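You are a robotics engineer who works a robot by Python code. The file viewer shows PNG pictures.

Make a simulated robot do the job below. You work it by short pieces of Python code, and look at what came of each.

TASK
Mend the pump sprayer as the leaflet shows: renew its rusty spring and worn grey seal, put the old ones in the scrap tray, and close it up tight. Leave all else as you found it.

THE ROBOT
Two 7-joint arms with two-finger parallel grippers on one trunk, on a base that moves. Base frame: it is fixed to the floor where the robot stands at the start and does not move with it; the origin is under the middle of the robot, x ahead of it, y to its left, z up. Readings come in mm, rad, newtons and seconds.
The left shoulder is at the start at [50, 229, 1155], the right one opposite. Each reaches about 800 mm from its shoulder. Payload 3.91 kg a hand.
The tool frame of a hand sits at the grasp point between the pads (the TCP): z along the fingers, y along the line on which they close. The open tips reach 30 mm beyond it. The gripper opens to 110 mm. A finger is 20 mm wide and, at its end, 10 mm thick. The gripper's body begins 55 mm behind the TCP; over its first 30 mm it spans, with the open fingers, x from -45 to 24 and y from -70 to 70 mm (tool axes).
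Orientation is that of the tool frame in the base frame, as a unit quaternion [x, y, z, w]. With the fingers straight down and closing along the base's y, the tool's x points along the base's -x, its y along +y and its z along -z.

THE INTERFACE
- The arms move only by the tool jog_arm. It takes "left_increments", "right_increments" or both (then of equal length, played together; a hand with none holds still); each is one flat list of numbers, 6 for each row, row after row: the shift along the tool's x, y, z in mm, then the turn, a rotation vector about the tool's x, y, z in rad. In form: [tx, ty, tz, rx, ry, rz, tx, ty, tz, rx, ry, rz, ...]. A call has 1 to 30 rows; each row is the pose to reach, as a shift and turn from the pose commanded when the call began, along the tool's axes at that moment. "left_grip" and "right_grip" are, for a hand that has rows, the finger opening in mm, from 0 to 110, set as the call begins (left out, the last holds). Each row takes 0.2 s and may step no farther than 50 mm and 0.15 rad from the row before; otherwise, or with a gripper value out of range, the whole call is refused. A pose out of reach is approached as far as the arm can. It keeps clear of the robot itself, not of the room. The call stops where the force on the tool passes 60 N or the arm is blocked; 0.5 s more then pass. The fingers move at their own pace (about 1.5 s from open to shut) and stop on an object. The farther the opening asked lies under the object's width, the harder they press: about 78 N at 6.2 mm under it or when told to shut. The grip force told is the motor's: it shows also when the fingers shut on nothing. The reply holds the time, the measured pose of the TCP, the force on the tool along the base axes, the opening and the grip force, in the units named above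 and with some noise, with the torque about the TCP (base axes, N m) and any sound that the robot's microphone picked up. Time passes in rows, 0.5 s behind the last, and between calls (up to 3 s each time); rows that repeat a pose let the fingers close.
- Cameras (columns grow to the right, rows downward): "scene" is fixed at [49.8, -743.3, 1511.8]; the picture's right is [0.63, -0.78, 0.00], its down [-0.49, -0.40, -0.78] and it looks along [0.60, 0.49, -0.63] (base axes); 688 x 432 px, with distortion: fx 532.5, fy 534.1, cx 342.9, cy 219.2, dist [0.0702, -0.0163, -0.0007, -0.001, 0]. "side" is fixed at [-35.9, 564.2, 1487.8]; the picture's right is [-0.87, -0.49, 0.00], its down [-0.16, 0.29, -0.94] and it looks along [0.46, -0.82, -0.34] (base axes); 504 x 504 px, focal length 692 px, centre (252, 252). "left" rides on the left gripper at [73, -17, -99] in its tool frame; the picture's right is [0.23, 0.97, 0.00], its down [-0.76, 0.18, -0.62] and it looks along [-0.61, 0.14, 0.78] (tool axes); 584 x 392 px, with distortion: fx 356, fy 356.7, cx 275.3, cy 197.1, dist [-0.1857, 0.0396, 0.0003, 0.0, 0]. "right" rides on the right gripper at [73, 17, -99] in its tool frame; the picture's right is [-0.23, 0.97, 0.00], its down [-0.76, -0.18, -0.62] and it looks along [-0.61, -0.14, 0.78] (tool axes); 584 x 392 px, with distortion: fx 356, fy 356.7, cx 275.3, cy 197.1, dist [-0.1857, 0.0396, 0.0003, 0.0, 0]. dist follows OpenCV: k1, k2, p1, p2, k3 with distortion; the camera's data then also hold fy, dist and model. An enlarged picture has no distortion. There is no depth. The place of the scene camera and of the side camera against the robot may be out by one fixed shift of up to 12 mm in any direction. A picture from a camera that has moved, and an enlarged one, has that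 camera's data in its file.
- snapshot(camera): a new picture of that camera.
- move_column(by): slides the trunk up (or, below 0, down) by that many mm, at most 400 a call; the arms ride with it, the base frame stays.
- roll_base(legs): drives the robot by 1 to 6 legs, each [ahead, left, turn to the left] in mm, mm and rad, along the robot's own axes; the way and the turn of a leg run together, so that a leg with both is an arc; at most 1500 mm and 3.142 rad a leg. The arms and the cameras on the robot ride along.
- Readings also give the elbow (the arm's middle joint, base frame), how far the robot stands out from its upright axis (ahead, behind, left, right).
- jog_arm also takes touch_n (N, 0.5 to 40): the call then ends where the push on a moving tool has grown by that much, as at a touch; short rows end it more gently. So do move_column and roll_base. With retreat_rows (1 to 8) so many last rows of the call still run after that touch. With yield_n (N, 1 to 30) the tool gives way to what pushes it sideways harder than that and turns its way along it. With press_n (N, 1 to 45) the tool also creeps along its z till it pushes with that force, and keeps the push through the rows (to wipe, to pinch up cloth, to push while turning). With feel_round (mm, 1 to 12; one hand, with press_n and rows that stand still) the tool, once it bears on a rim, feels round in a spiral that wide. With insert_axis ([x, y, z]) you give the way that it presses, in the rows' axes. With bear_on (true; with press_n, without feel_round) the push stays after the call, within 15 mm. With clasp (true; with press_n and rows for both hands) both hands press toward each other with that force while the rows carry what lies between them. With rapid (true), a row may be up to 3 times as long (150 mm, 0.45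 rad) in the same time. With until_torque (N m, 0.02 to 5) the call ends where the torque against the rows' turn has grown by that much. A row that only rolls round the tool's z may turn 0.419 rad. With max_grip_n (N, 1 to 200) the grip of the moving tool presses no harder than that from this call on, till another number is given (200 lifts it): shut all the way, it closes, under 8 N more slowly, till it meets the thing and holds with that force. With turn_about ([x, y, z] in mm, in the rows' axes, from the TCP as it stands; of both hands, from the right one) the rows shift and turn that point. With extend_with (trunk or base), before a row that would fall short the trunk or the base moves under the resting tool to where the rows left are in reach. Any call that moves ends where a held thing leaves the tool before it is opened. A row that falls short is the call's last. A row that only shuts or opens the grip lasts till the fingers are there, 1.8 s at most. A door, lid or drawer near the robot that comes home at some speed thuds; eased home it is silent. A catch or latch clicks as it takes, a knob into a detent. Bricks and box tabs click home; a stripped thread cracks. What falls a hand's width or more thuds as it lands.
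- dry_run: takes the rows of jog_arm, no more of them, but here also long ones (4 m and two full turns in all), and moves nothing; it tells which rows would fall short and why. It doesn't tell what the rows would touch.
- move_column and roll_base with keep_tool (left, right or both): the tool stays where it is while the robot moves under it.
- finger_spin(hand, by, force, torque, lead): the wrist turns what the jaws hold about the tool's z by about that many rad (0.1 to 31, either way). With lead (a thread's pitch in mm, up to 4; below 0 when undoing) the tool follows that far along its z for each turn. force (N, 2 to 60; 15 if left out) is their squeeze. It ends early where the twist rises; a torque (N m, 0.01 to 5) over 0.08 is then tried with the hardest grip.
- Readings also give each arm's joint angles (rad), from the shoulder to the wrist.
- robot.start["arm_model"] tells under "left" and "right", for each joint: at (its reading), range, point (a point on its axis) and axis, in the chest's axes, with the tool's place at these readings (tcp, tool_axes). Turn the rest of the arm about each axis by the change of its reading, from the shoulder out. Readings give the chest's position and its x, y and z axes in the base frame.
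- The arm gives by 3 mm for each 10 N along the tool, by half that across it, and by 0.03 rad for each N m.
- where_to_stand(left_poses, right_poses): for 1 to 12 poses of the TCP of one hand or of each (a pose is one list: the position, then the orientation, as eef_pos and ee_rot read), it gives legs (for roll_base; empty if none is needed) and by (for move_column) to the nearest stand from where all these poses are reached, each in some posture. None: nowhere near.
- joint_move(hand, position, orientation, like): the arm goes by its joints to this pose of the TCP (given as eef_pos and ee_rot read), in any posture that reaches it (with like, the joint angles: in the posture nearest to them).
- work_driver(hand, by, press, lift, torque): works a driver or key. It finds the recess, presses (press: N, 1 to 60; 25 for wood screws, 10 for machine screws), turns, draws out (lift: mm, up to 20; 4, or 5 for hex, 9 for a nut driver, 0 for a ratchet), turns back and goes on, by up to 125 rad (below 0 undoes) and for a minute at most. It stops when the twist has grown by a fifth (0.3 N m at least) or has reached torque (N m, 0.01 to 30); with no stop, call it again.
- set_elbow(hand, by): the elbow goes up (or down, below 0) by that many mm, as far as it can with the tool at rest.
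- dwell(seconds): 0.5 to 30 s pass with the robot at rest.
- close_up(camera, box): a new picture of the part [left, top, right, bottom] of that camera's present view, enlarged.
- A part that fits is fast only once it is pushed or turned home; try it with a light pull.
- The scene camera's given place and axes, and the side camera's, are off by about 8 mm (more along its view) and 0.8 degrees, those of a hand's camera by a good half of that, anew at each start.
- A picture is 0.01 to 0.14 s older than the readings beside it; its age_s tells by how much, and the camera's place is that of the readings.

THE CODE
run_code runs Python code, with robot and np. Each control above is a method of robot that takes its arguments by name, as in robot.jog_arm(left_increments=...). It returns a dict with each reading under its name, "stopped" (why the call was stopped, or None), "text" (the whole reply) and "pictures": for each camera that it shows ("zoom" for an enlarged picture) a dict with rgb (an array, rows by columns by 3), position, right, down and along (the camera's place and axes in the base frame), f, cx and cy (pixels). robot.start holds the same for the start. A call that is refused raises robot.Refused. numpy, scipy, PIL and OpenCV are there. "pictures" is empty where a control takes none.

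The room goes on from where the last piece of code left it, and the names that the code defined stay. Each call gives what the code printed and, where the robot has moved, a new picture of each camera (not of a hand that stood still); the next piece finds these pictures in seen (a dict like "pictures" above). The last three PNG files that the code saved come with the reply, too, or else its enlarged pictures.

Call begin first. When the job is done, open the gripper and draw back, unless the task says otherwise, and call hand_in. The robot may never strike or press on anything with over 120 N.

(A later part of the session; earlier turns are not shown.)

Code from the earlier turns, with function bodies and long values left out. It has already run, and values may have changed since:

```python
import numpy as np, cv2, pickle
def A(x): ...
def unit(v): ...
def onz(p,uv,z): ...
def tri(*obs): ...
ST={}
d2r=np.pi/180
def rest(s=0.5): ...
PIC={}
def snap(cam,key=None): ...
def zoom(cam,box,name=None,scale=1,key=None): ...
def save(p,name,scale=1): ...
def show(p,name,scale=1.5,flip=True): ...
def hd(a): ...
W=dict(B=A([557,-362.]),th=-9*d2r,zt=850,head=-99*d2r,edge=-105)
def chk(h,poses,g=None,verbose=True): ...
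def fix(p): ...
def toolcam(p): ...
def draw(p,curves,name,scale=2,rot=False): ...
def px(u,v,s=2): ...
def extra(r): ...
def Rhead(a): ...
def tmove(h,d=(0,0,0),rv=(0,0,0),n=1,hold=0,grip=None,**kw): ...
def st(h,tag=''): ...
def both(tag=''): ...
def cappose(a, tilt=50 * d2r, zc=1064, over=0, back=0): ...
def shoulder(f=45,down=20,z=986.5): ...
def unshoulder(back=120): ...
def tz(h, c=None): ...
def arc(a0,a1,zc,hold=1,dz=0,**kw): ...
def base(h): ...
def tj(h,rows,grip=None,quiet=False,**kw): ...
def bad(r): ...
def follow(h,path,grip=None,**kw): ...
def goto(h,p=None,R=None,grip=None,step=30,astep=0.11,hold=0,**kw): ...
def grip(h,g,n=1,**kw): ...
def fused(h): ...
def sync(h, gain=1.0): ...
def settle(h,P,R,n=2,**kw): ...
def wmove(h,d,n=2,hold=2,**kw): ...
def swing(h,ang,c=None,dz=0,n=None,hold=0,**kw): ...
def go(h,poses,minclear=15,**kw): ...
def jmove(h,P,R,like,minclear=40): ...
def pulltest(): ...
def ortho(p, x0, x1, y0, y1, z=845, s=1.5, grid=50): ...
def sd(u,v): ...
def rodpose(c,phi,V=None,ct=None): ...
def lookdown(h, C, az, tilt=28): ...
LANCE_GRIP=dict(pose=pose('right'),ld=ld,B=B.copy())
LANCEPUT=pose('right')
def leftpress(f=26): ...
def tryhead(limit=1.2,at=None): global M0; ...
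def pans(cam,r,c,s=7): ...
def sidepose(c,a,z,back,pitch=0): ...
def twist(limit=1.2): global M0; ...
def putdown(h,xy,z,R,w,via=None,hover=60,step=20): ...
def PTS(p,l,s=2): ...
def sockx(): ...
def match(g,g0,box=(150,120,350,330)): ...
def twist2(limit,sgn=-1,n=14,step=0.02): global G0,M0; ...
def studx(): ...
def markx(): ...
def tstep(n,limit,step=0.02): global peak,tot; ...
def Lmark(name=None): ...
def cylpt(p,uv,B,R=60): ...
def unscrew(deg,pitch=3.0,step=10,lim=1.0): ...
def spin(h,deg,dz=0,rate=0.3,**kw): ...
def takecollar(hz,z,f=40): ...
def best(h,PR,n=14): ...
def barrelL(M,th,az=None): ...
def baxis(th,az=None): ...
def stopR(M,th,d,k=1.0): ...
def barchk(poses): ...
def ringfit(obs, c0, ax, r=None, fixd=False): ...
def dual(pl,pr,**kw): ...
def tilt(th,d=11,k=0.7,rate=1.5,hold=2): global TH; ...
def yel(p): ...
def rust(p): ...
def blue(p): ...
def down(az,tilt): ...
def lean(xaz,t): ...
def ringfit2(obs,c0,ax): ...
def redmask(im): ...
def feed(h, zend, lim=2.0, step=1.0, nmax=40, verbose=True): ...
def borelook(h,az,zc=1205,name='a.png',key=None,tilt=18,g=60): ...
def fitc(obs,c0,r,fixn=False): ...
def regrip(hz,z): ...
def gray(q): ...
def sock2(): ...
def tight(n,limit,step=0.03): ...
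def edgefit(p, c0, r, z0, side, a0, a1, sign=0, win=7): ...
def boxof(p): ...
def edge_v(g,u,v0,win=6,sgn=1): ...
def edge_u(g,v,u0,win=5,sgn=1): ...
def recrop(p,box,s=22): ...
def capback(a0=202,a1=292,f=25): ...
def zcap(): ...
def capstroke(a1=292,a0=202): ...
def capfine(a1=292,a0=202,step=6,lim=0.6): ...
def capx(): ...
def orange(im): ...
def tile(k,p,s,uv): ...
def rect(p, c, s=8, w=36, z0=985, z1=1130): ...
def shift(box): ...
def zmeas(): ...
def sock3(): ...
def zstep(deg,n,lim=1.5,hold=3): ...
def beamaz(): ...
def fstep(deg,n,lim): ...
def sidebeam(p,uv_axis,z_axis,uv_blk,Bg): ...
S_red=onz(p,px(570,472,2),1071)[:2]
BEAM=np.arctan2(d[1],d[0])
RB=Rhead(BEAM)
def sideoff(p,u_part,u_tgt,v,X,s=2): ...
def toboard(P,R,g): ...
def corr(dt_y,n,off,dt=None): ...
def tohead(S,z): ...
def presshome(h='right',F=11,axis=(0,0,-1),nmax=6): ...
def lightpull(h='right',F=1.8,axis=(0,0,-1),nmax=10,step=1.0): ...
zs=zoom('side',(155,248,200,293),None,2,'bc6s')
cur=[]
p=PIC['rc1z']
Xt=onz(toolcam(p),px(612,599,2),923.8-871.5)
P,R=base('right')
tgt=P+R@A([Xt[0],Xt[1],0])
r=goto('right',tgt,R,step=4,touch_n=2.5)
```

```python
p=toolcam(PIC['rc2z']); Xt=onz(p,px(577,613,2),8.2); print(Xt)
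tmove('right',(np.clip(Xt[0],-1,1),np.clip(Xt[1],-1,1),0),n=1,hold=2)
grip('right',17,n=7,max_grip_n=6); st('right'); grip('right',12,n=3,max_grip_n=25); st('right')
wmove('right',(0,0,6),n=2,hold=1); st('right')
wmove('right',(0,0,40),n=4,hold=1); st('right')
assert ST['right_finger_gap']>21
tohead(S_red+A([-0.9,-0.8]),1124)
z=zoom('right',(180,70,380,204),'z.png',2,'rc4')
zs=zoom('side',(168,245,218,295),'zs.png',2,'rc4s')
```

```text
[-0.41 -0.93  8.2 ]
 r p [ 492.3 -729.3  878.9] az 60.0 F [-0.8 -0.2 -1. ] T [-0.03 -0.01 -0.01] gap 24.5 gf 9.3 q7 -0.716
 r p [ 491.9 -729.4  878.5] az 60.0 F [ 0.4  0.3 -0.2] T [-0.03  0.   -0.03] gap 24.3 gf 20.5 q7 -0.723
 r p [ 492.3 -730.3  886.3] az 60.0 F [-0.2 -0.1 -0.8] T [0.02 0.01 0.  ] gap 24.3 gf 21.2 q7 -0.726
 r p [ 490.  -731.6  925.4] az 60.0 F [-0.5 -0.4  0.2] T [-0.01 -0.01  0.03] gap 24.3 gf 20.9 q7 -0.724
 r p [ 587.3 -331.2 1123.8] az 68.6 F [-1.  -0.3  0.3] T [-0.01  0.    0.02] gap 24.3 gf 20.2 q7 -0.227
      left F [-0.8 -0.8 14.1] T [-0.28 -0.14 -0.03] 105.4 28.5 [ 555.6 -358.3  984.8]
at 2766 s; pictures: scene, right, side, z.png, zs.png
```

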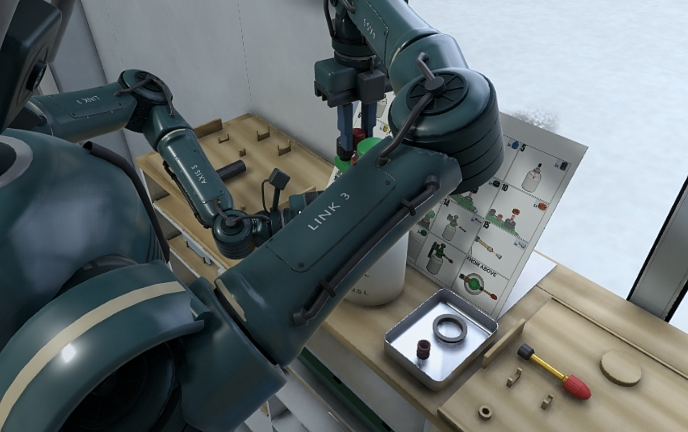

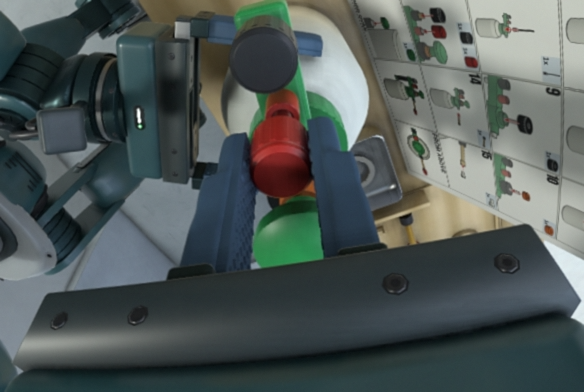

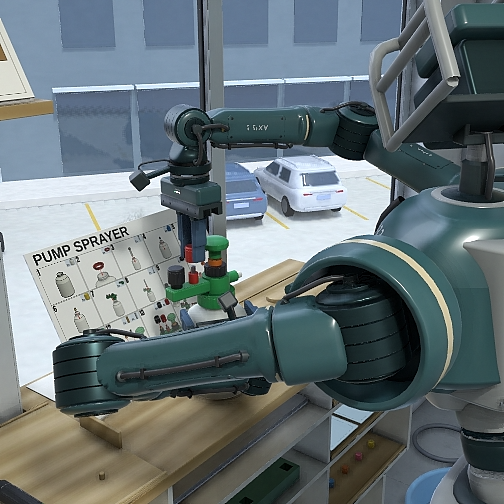

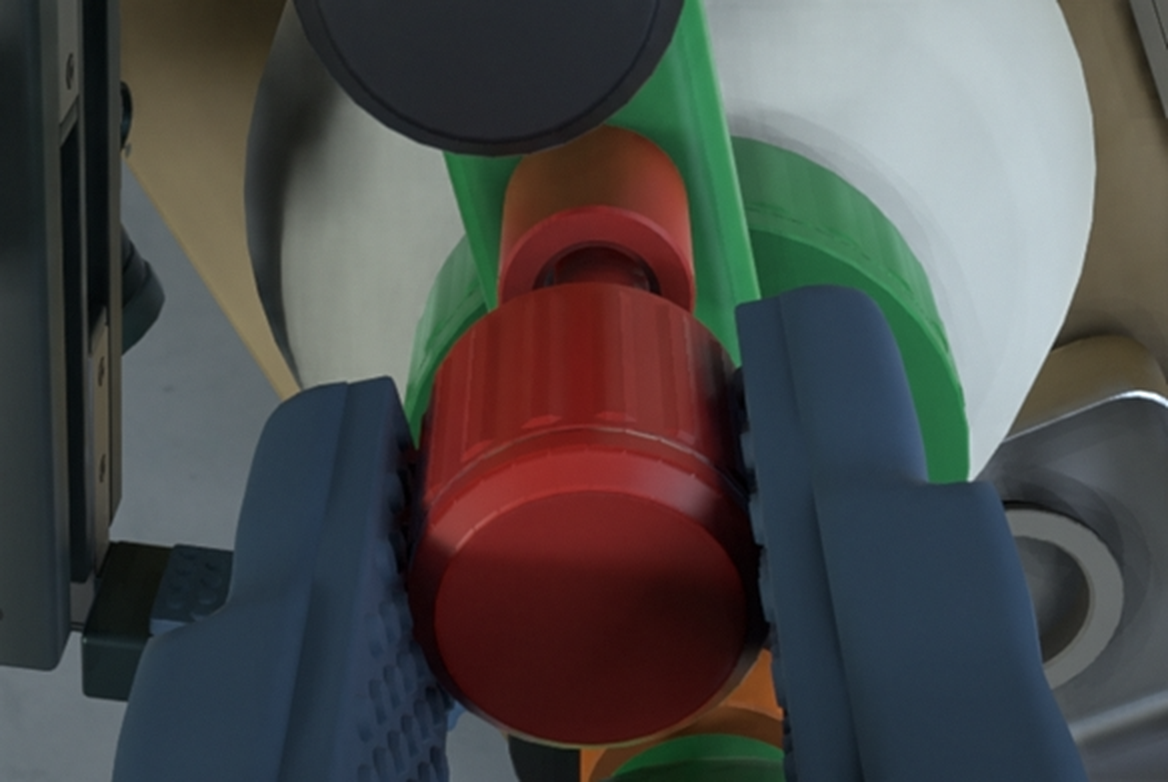

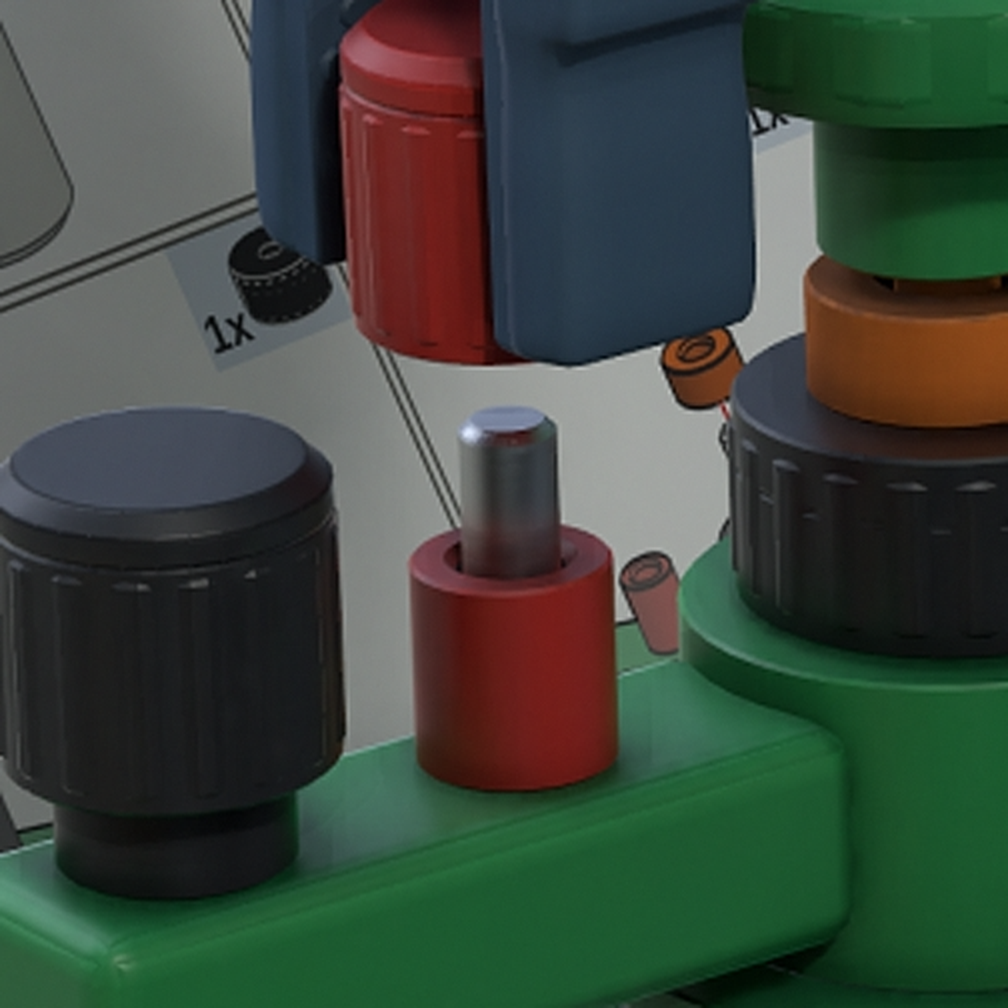

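```python
tmove('right',(-0.2,0.4,8),n=4,hold=1); st('right')
wmove('right',(0,0,-7),n=4,hold=2); st('right')
ok=feed('right',1090.0,lim=5,step=1.3); print(ok); both(); print(base('right')[0])
zs=zoom('side',(168,245,218,295),'zs.png',2,'rc5s')
```

```text
r p [ 589.9 -330.2 1115. ] az 68.5 F [0.6 0.4 0.1] T [-0.02  0.    0.  ] gap 24.3 gf 21.2 q7 -0.223
 r p [ 588.1 -329.8 1108.7] az 68.5 F [-0.9 -0.6  0. ] T [ 0.01  0.   -0.01] gap 24.3 gf 20.5 q7 -0.218
   [ 587.6 -330.7 1107.3] [-0.4 -0.3 -0.3] [0.05, 0.02, 0.0]
   [ 587.6 -332.  1106.9] [ 0.3 -0.1  0.1] [0.01, 0.02, 0.01]
   [ 586.7 -330.6 1103.4] [ 0.3  0.2 -0.1] [-0.01, 0.03, 0.01]
   [ 588.5 -331.8 1103.9] [-0.6 -0.3 -0.6] [0.03, 0.01, -0.02]
   [ 587.2 -331.1 1102.5] [-0.4  0.   0.3] [0.01, -0.03, -0.02]
   [ 587.6 -331.1 1102. ] [-1.1 -0.2  2.8] [0.0, 0.06, 0.01]
   [ 587.9 -328.5 1099.1] [-0.7 -0.5 -0.1] [-0.01, 0.02, -0.01]
   [ 588.1 -330.8 1098.3] [-1.5 -0.5  0.5] [0.0, 0.0, 0.01]
   [ 587.4 -330.5 1097.2] [0.2 0.2 0. ] [-0.01, 0.01, -0.03]
   [ 587.  -330.3 1095.1] [-0.2  0.6  0.2] [0.01, -0.01, 0.0]
   [ 587.2 -332.  1093.9] [-1.  0. -1.] [0.01, -0.02, 0.03]
   [ 589.1 -330.1 1092.8] [0.  0.3 0.8] [0.0, 0.01, 0.01]
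  ! right ['heard: snap']
   [ 587.2 -331.4 1092.9] [1.1 0.1 4.3] [-0.02, -0.17, 0.04]
   [ 587.4 -331.4 1092.9] [-2.4 -0.8  4.9] [-0.02, -0.07, 0.02]
   [ 587.1 -331.4 1092.9] [ 0.6 -0.7  6.4] [-0.01, -0.1, 0.03]
   bears [ 0.9 -1.3  6.3]
False
 r p [ 587.1 -331.4 1092.9] az 68.5 F [ 0.9 -1.3  6.3] T [-0.03 -0.11  0.03] gap 24.3 gf 21.0 q7 -0.204
      left F [ 0.2  0.1 13.1] T [-0.28 -0.17 -0.01] 105.4 28.5 [ 555.5 -358.2  984.8]
[ 588.13 -330.58 1090.  ]
at 2779 s; pictures: scene, right, side, zs.png
```

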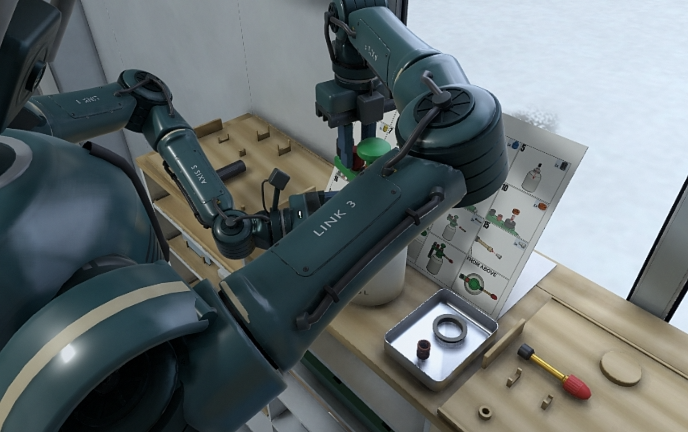

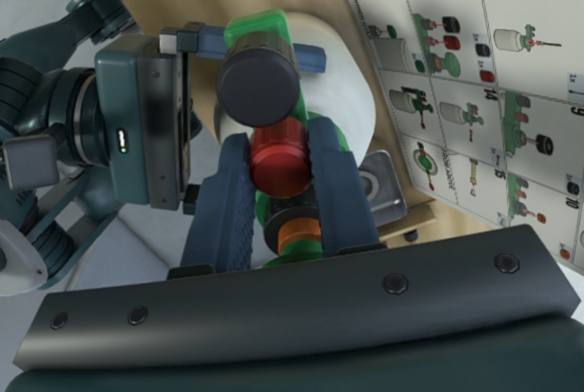

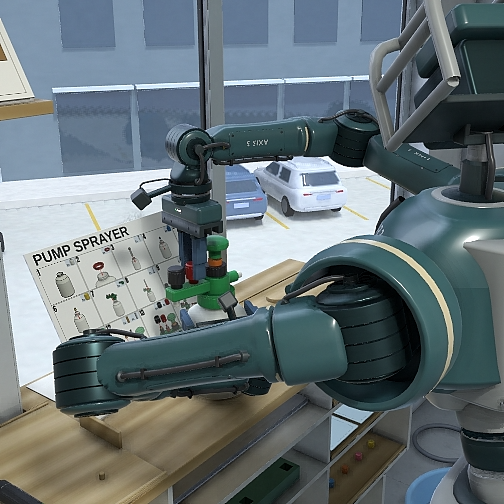

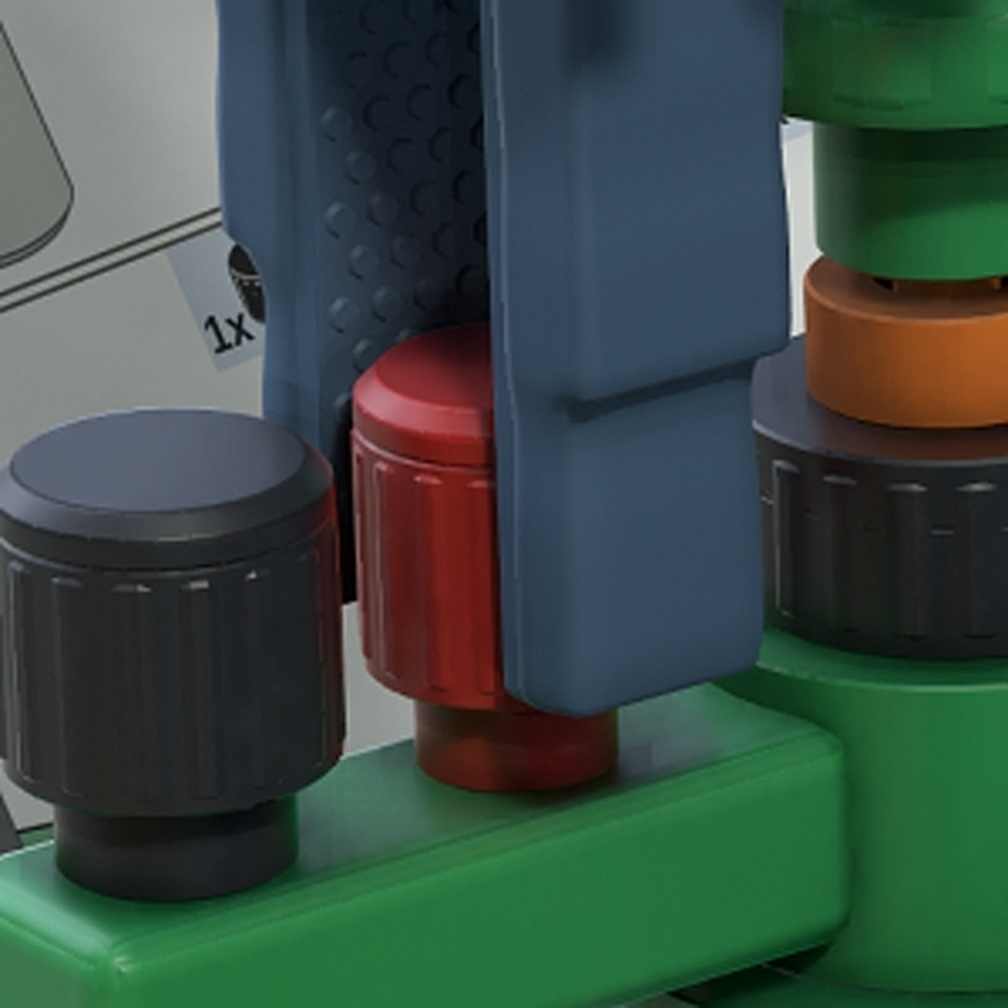

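```python
presshome(F=10)
lightpull(nmax=8)
presshome(F=6)
wmove('right',(0,0,1.5),n=1,hold=1)
r=grip('right',30,n=5,max_grip_n=6); print(extra(r)); grip('right',34,n=2)
wmove('right',(0,0,45),n=6,hold=1); st('right')
zs=zoom('side',(160,240,220,300),None,2,'rc6s')
save(np.hstack([zs['rgb'],PIC['c2']['rgb']]),'zs.png',1.5)
save(np.hstack([PIC['ln2']['rgb'],PIC['h2']['rgb']]),'zs2.png',1.5)
print(LANCEPUT,LANCE_GRIP)
```

```text
push [587.2, -331.5, 1092.9] [0.5, 0.3, 8.7]
   push [587.1, -331.5, 1092.9] [1.2, 0.4, 9.7]
   push [587.0, -331.3, 1092.9] [1.4, -1.4, 12.3]
   pull [587.0, -331.4, 1092.9] [0.7, 0.6, 9.8]
   pull [587.1, -331.5, 1092.9] [0.1, 1.0, 7.3]
   pull [587.0, -331.4, 1092.9] [1.4, -0.6, 7.2]
   pull [586.9, -331.4, 1092.9] [1.8, -0.9, 4.9]
   pull [586.9, -331.4, 1092.9] [1.7, -0.5, 2.0]
   pull [586.9, -331.4, 1092.9] [2.0, -1.1, 2.0]
   pull [587.3, -331.5, 1092.9] [-2.1, -1.0, -1.8]
   pull [587.5, -331.5, 1093.0] [-2.2, 0.0, -4.3]
   push [587.4, -331.6, 1093.0] [-1.4, 1.2, -2.5]
   push [587.3, -331.6, 1092.9] [-0.5, 2.0, 1.8]
   push [587.3, -331.6, 1092.9] [0.3, 2.1, 2.6]
   push [587.2, -331.6, 1092.9] [-0.3, 2.0, 5.0]
   push [587.2, -331.6, 1092.9] [-0.1, 2.1, 5.8]
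   push [587.3, -331.5, 1092.9] [-1.7, 0.4, 8.4]
[]
 r p [ 587.9 -331.1 1136.2] az 68.7 F [0.  0.3 0.3] T [ 0.01  0.   -0.04] gap 34.2 gf 0.0 q7 -0.232
(array([ 590.9, -655.3,  877.1]), array([[ 0.13,  0.99, -0.  ],
       [ 0.99, -0.13, -0.  ],
       [-0.  , -0.  , -1.  ]])) {'pose': (array([ 494.2, -357.4, 1062.5]), array([[ 1.  , -0.08,  0.  ],
       [-0.08, -1.  , -0.  ],
       [ 0.  , -0.  , -1.  ]])), 'ld': array([-1.  ,  0.08,  0.  ]), 'B': array([ 562.63, -365.4 ])}
at 2799 s; pictures: scene, right, side, zs.png, zs2.png
```

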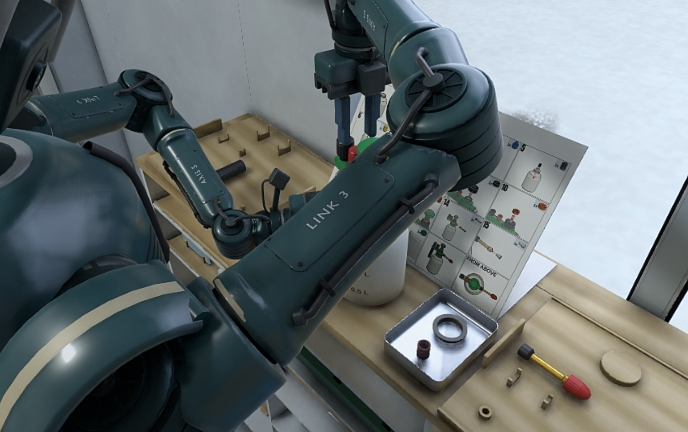

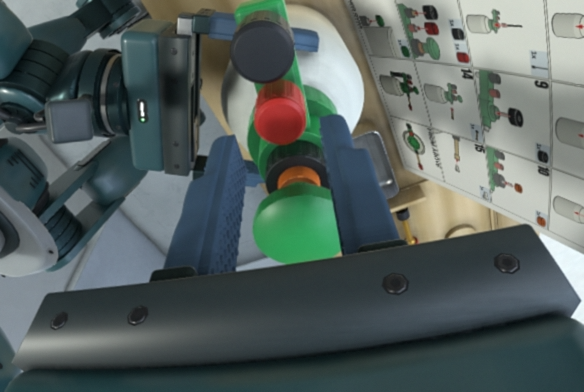

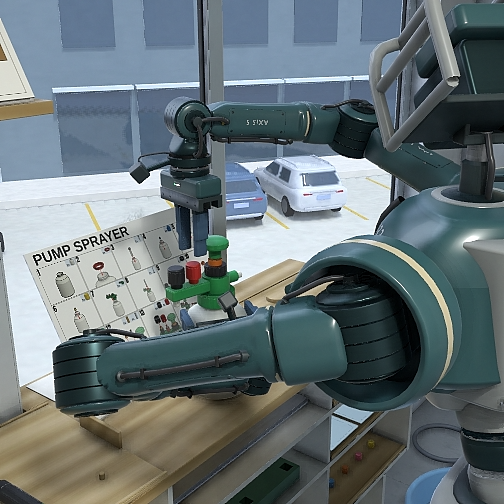

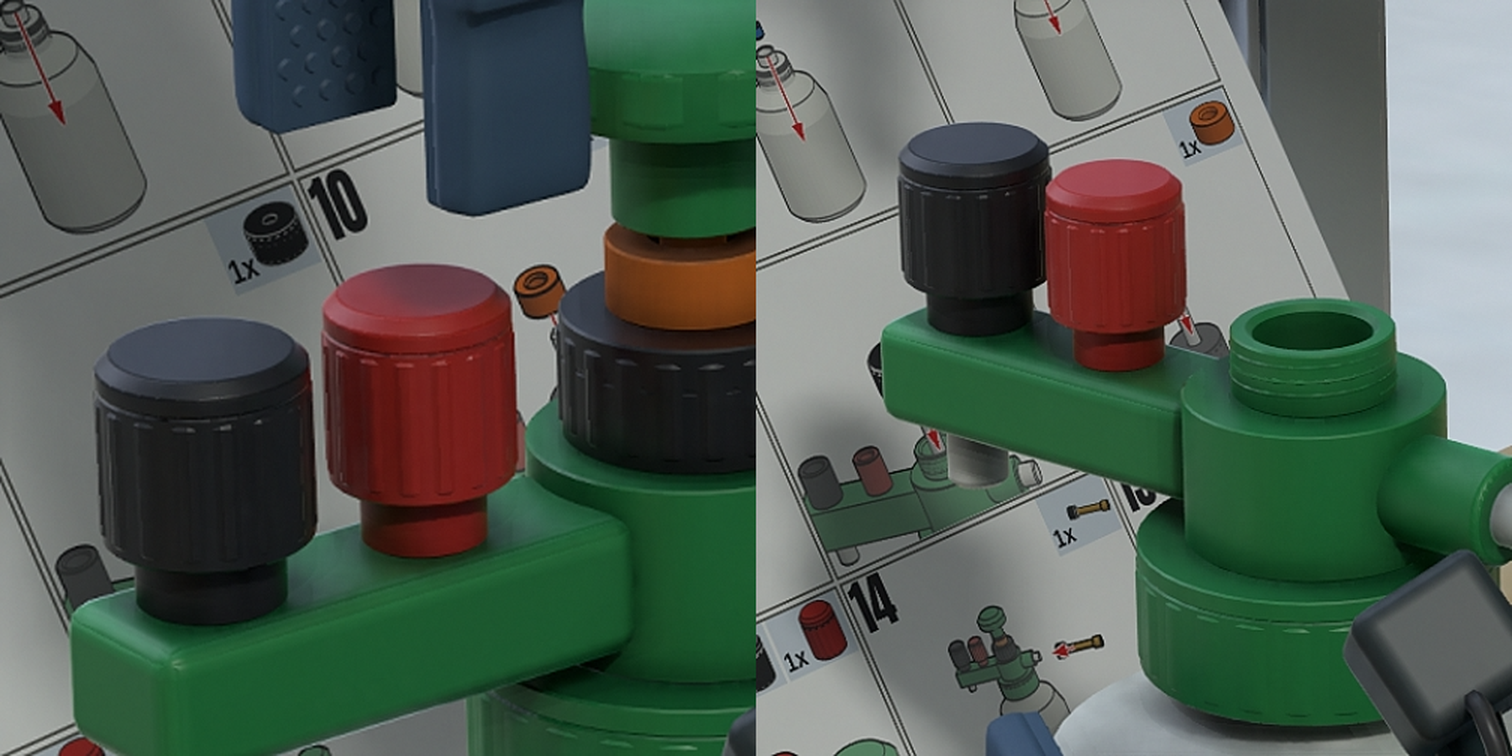

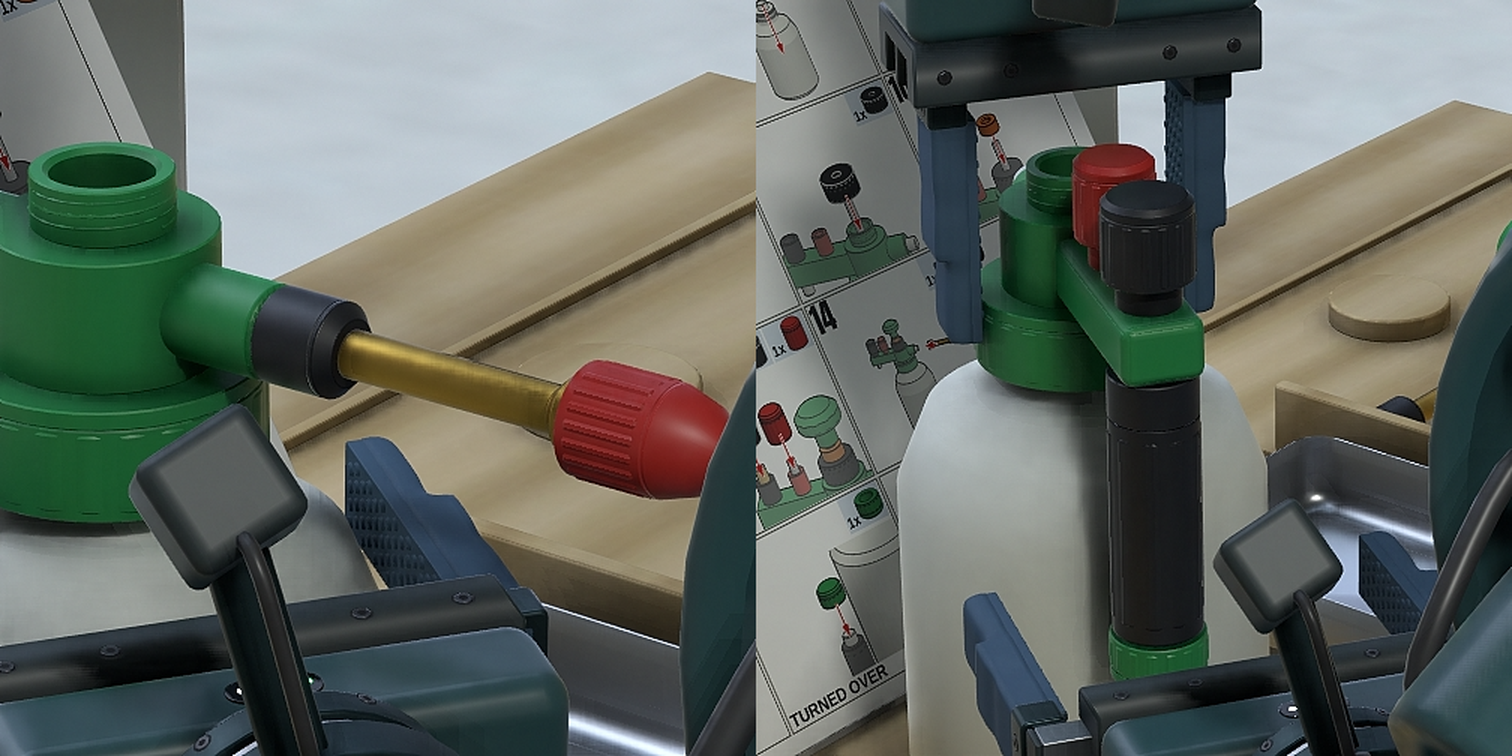

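```python
W['B']=B=A([571.2,-373.4]); LD=-hd(BEAM)
go('right',[(A([*base('right')[0][:2],1185]),RB)],minclear=3)
go('right',[(A([*B,1185])+LD*75,RB),(A([*B,1130])+LD*85,RB)],minclear=8)
settle('right',A([*B,1130])+LD*85,RB); both()
z=zoom('right',(160,0,400,161),'z.png',2,'stud_r')
zl=zoom('left',(360,0,500,94),'zl.png',2,'stud_l')
```

```text
r p [ 539.9 -452.4 1129.8] az 68.5 F [-0.5 -0.6  0.1] T [ 0.05  0.   -0.01] gap 34.2 gf 0.0 q7 -0.244
      left F [ 0.   0.9 13.1] T [-0.23 -0.11 -0.01] 105.4 28.2 [ 555.5 -358.3  984.9]
at 2806 s; pictures: scene, right, side, z.png, zl.png
```

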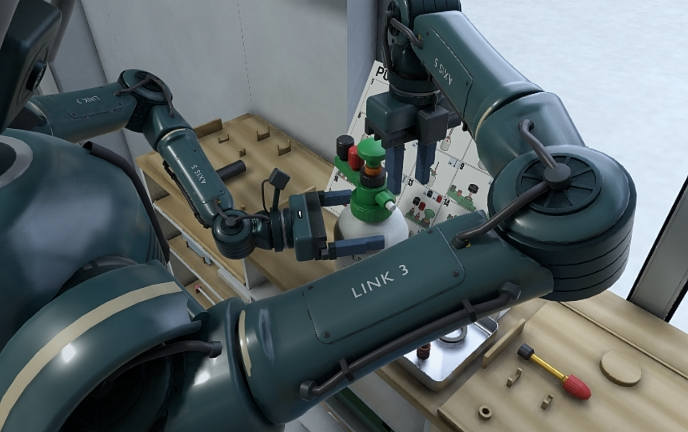

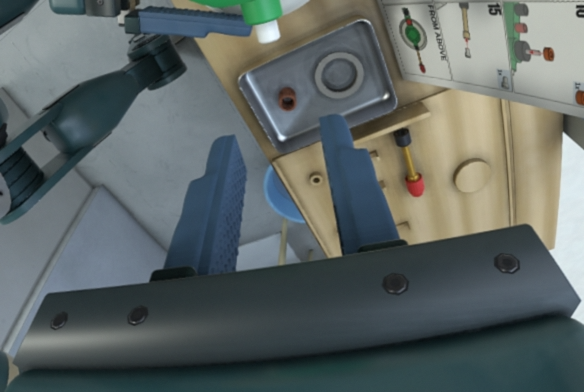

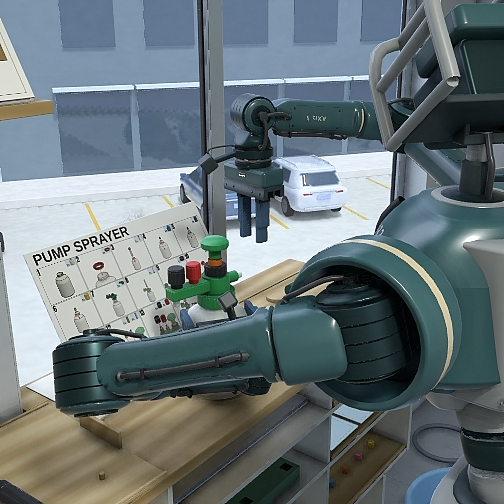

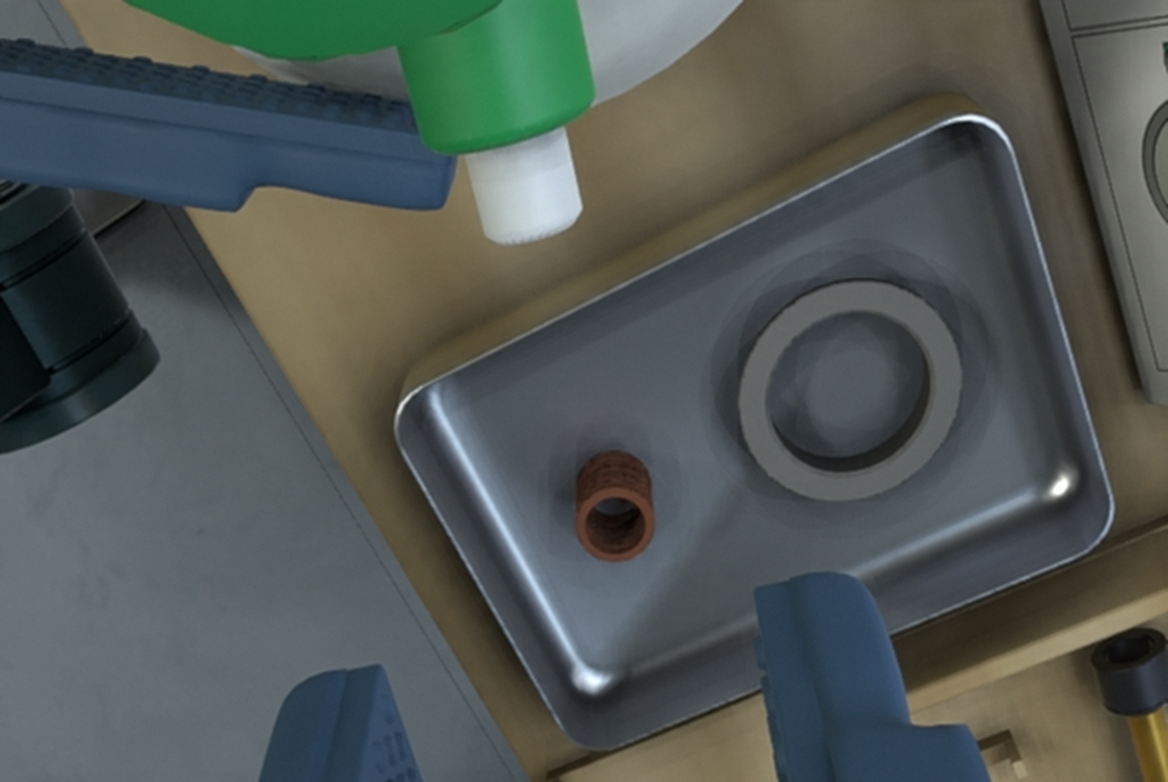

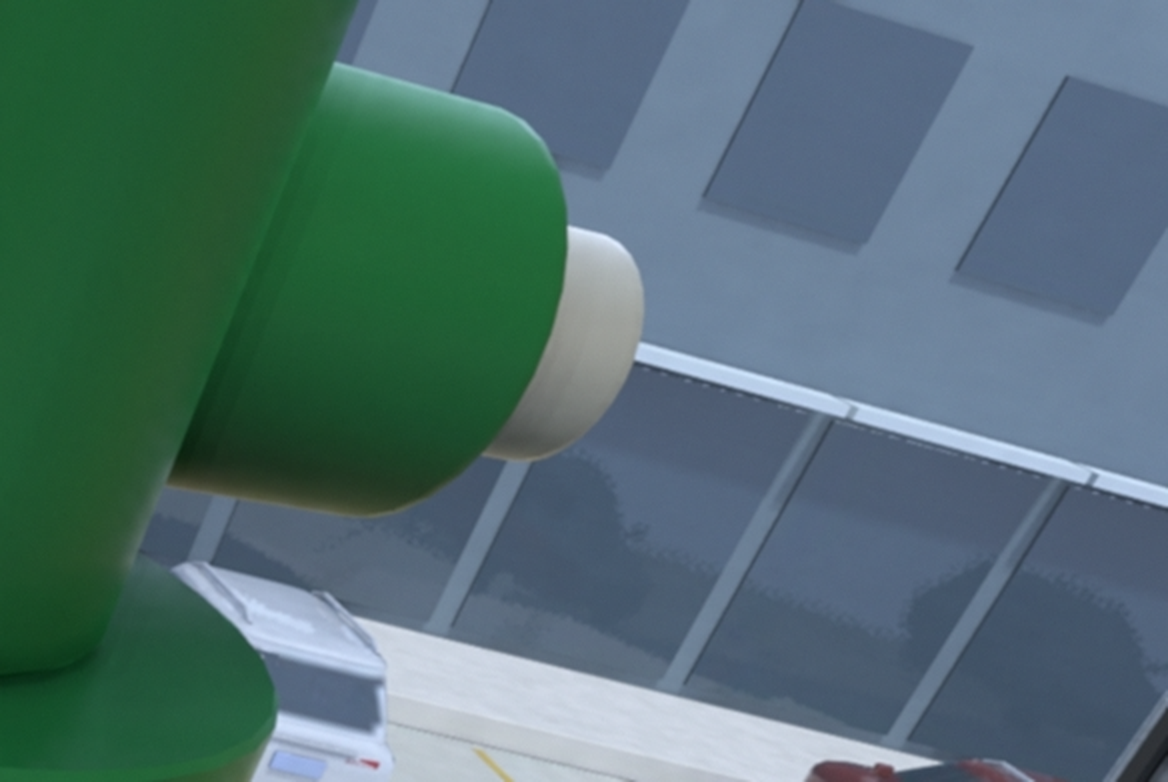

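```python
p=fix(PIC['stud_r']); T1=onz(p,px(533.5,221.5,2),1042); T0=onz(p,px(515.5,140,2),1042); print(T0,T1,np.degrees(np.arctan2(*(T1-T0)[[1,0]])),(T1[:2]-B)@LD[:2],(T1[:2]-B)@hd(BEAM+np.pi/2)[:2])
print('dia',np.linalg.norm(onz(p,px(485,235,2),1042)-onz(p,px(582,208,2),1042)))
STUD=T1.copy()
zc=zoom('scene',(370,185,410,215),'zc.png',1,'stud_c')
R=Rhead(82.7*d2r)
path=[(A([545,-520,1120]),Rhead(72*d2r)),(A([575,-660,1040]),R),(A([590.9,-655.3,960]),R)]
chk('right',path,34); go('right',path,minclear=10,grip=32)
settle('right',A([590.9,-655.3,925]),R); both()
p=snap('right','la1'); show(p,'la.png',2,flip=False)
z=zoom('right',(170,50,430,225),'z.png',2,'la1z')
```

```text
[ 555.17 -416.73 1042.  ] [ 551.95 -424.87 1042.  ] -111.5794198344213 54.94798167214906 -0.9155378656549904
dia 11.6029861749569
  chk [ 545. -520. 1120.] clear 66 fing/knob ikerr 0 [ 1.95  0.68 -1.67  1.64 -1.26  1.7  -0.45]
  chk [ 575. -660. 1040.] clear 77 cam/knob ikerr 0 [ 1.8   0.88 -1.74  1.46 -1.42  1.6  -1.03]
  chk [ 591. -655.  960.] clear 61 fing/fence ikerr 0 [ 1.66  0.83 -1.79  1.4  -1.48  1.44 -1.04]
 r p [ 590.8 -655.5  925.8] az 82.5 F [ 0.  -0.8 -0.3] T [ 0.   -0.02  0.  ] gap 32.0 gf 0.1 q7 -1.038
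      left F [-0.2 -0.4 12.7] T [-0.21 -0.09  0.01] 105.4 28.8 [ 555.5 -358.3  984.9]
at 2813 s; pictures: scene, right, side, zc.png, la.png, z.png
```

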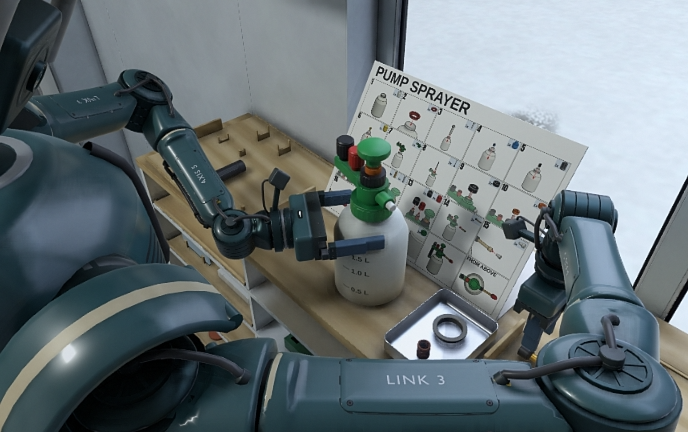

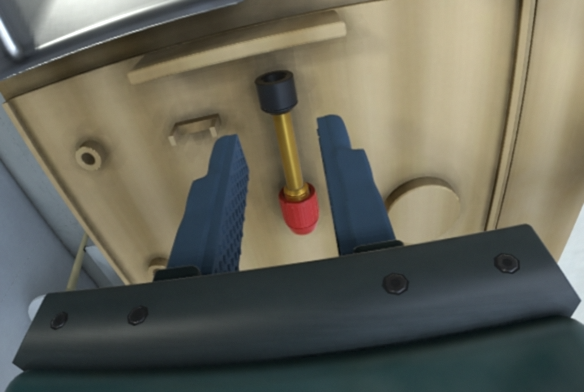

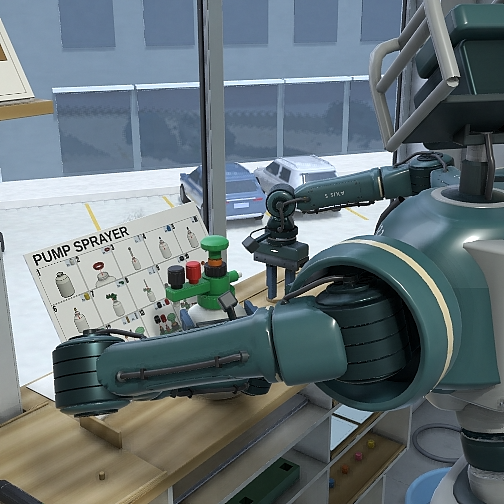

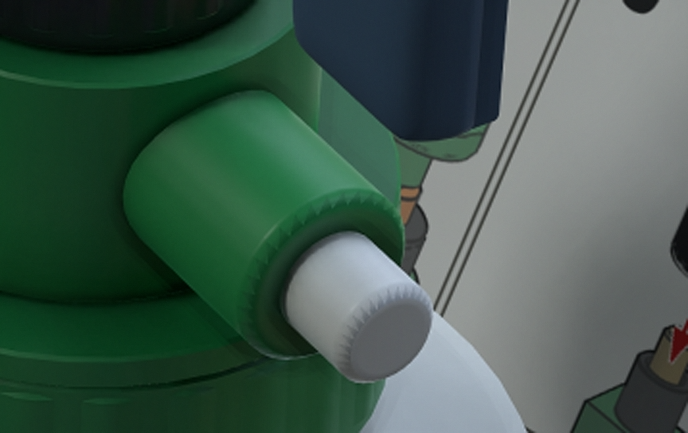

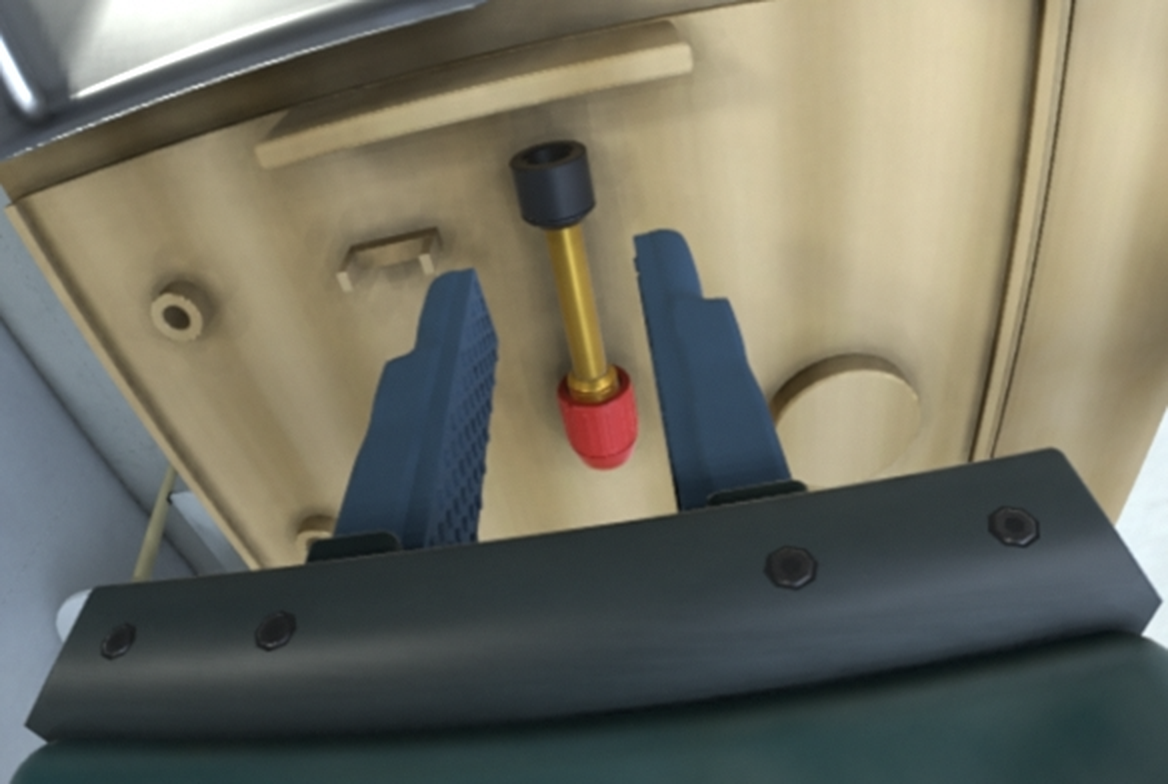

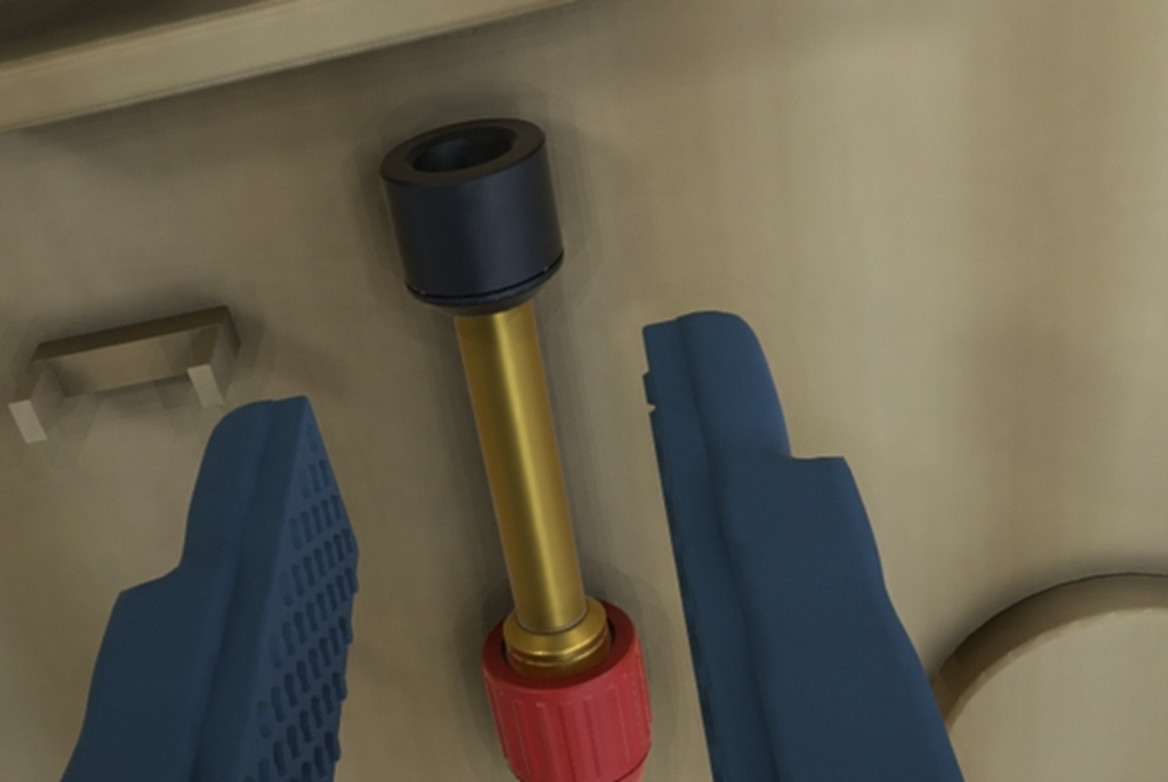

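```python
p=fix(PIC['la1z']); m=onz(p,px(463,151,2),855); s2=onz(p,px(485,270,2),855.5); t2=onz(p,px(551,618,2),857)
print(m,s2,t2,'dia',np.linalg.norm(onz(p,px(381,172,2),855)-onz(p,px(545,131,2),855)),'noz',np.linalg.norm(onz(p,px(484,660,2),857)-onz(p,px(639,630,2),857)))
d=unit((m-t2)*A([1,1,0])); azL=np.arctan2(d[1],d[0]); print(np.degrees(azL),np.linalg.norm(m-s2),np.linalg.norm(m-t2))
R=Rhead(azL); tgt=m-d*13; tgt[2]=877.3
settle('right',tgt+A([0,0,25]),R,n=1)
r=goto('right',tgt,R,step=4,touch_n=2.5); rest(); st('right')
z=zoom('right',(170,50,430,225),'z.png',2,'la2z')
```

```text
[ 592.15 -640.4   855.  ] [ 589.62 -655.07  855.5 ] [ 580.67 -708.17  857.  ] dia 19.974685339587854 noz 23.34252189732088
80.38537925883554 14.89942947597165 68.75904766791737
 r p [ 589.  -653.8  877.8] az 80.5 F [-1.1 -0.2 -0.5] T [ 0.    0.01 -0.02] gap 32.0 gf 0.1 q7 -1.004
at 2817 s; pictures: scene, right, side, z.png
```

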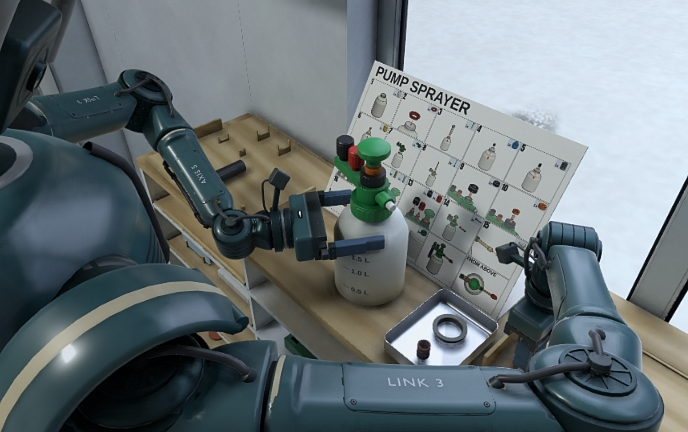

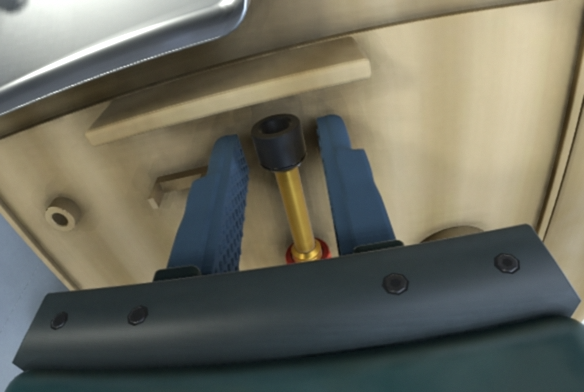

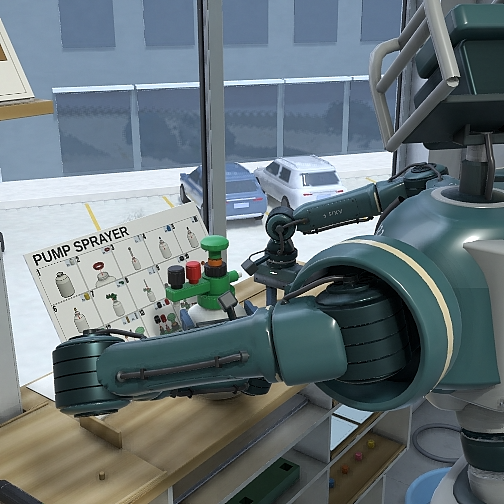

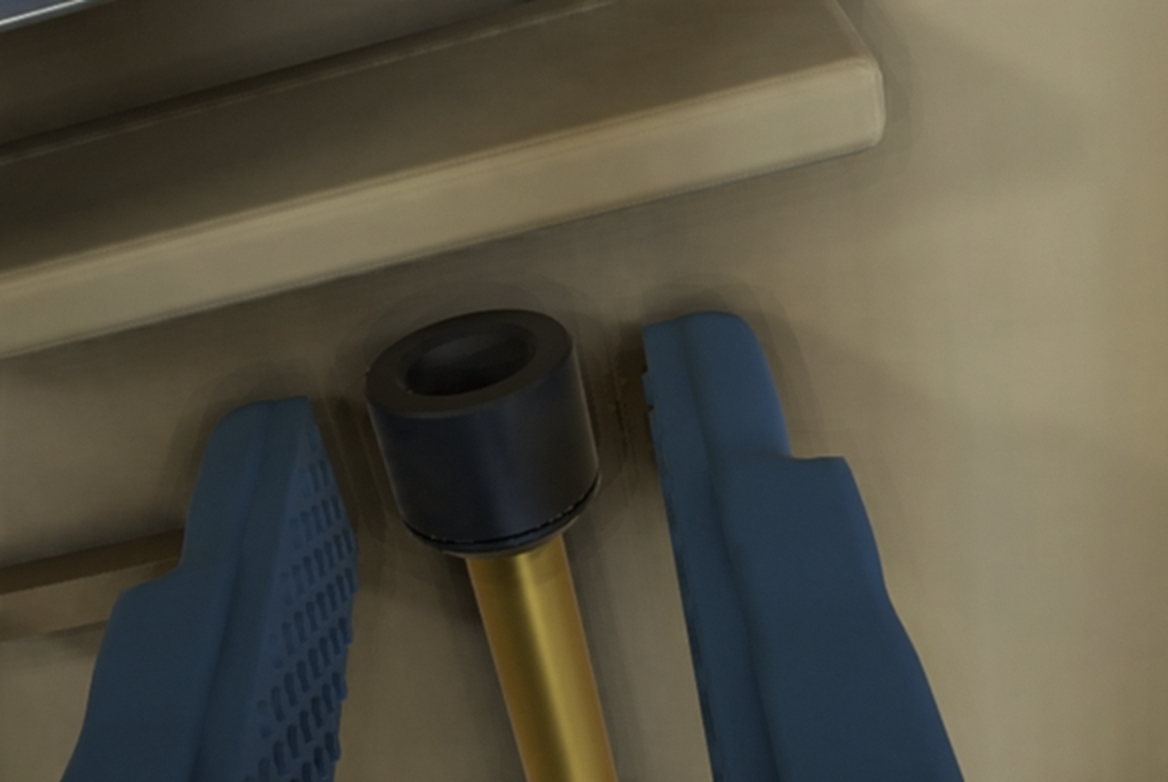

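```python
p=toolcam(PIC['la2z']); print(onz(p,px(469,361,2),22.5), tri((fix(PIC['la1z']),px(463,151,2)),(fix(PIC['la2z']),px(469,361,2))))
grip('right',12,n=7,max_grip_n=6); st('right'); grip('right',5,n=4,max_grip_n=60); st('right')
wmove('right',(0,0,6),n=2,hold=1); st('right')
wmove('right',(0,0,60),n=5,hold=1); st('right')
z=zoom('right',(190,90,390,270),'z.png',2,'la3z')
zc=zoom('scene',(490,290,610,380),'zc.png',1.5,'la3c')
```

```text
[12.72  0.61 22.5 ] (array([ 593.14, -638.12,  861.81]), [0.1, 0.1])
 r p [ 589.  -652.6  878.6] az 80.5 F [ 0.9 -0.4  0.4] T [ 0.01 -0.03  0.03] gap 19.3 gf 8.4 q7 -0.997
 r p [ 589.  -653.1  878.6] az 80.5 F [0.6 0.7 0.4] T [0.01 0.02 0.  ] gap 18.4 gf 57.0 q7 -0.998
 r p [ 587.2 -653.5  882.4] az 80.5 F [ 0.1  0.4 -0.5] T [-0.02  0.04 -0.01] gap 18.4 gf 57.0 q7 -0.997
 r p [ 588.3 -653.2  945.7] az 80.5 F [-0.2 -0.5 -0.4] T [0.04 0.01 0.01] gap 18.4 gf 57.2 q7 -0.988
at 2824 s; pictures: scene, right, side, z.png, zc.png
```

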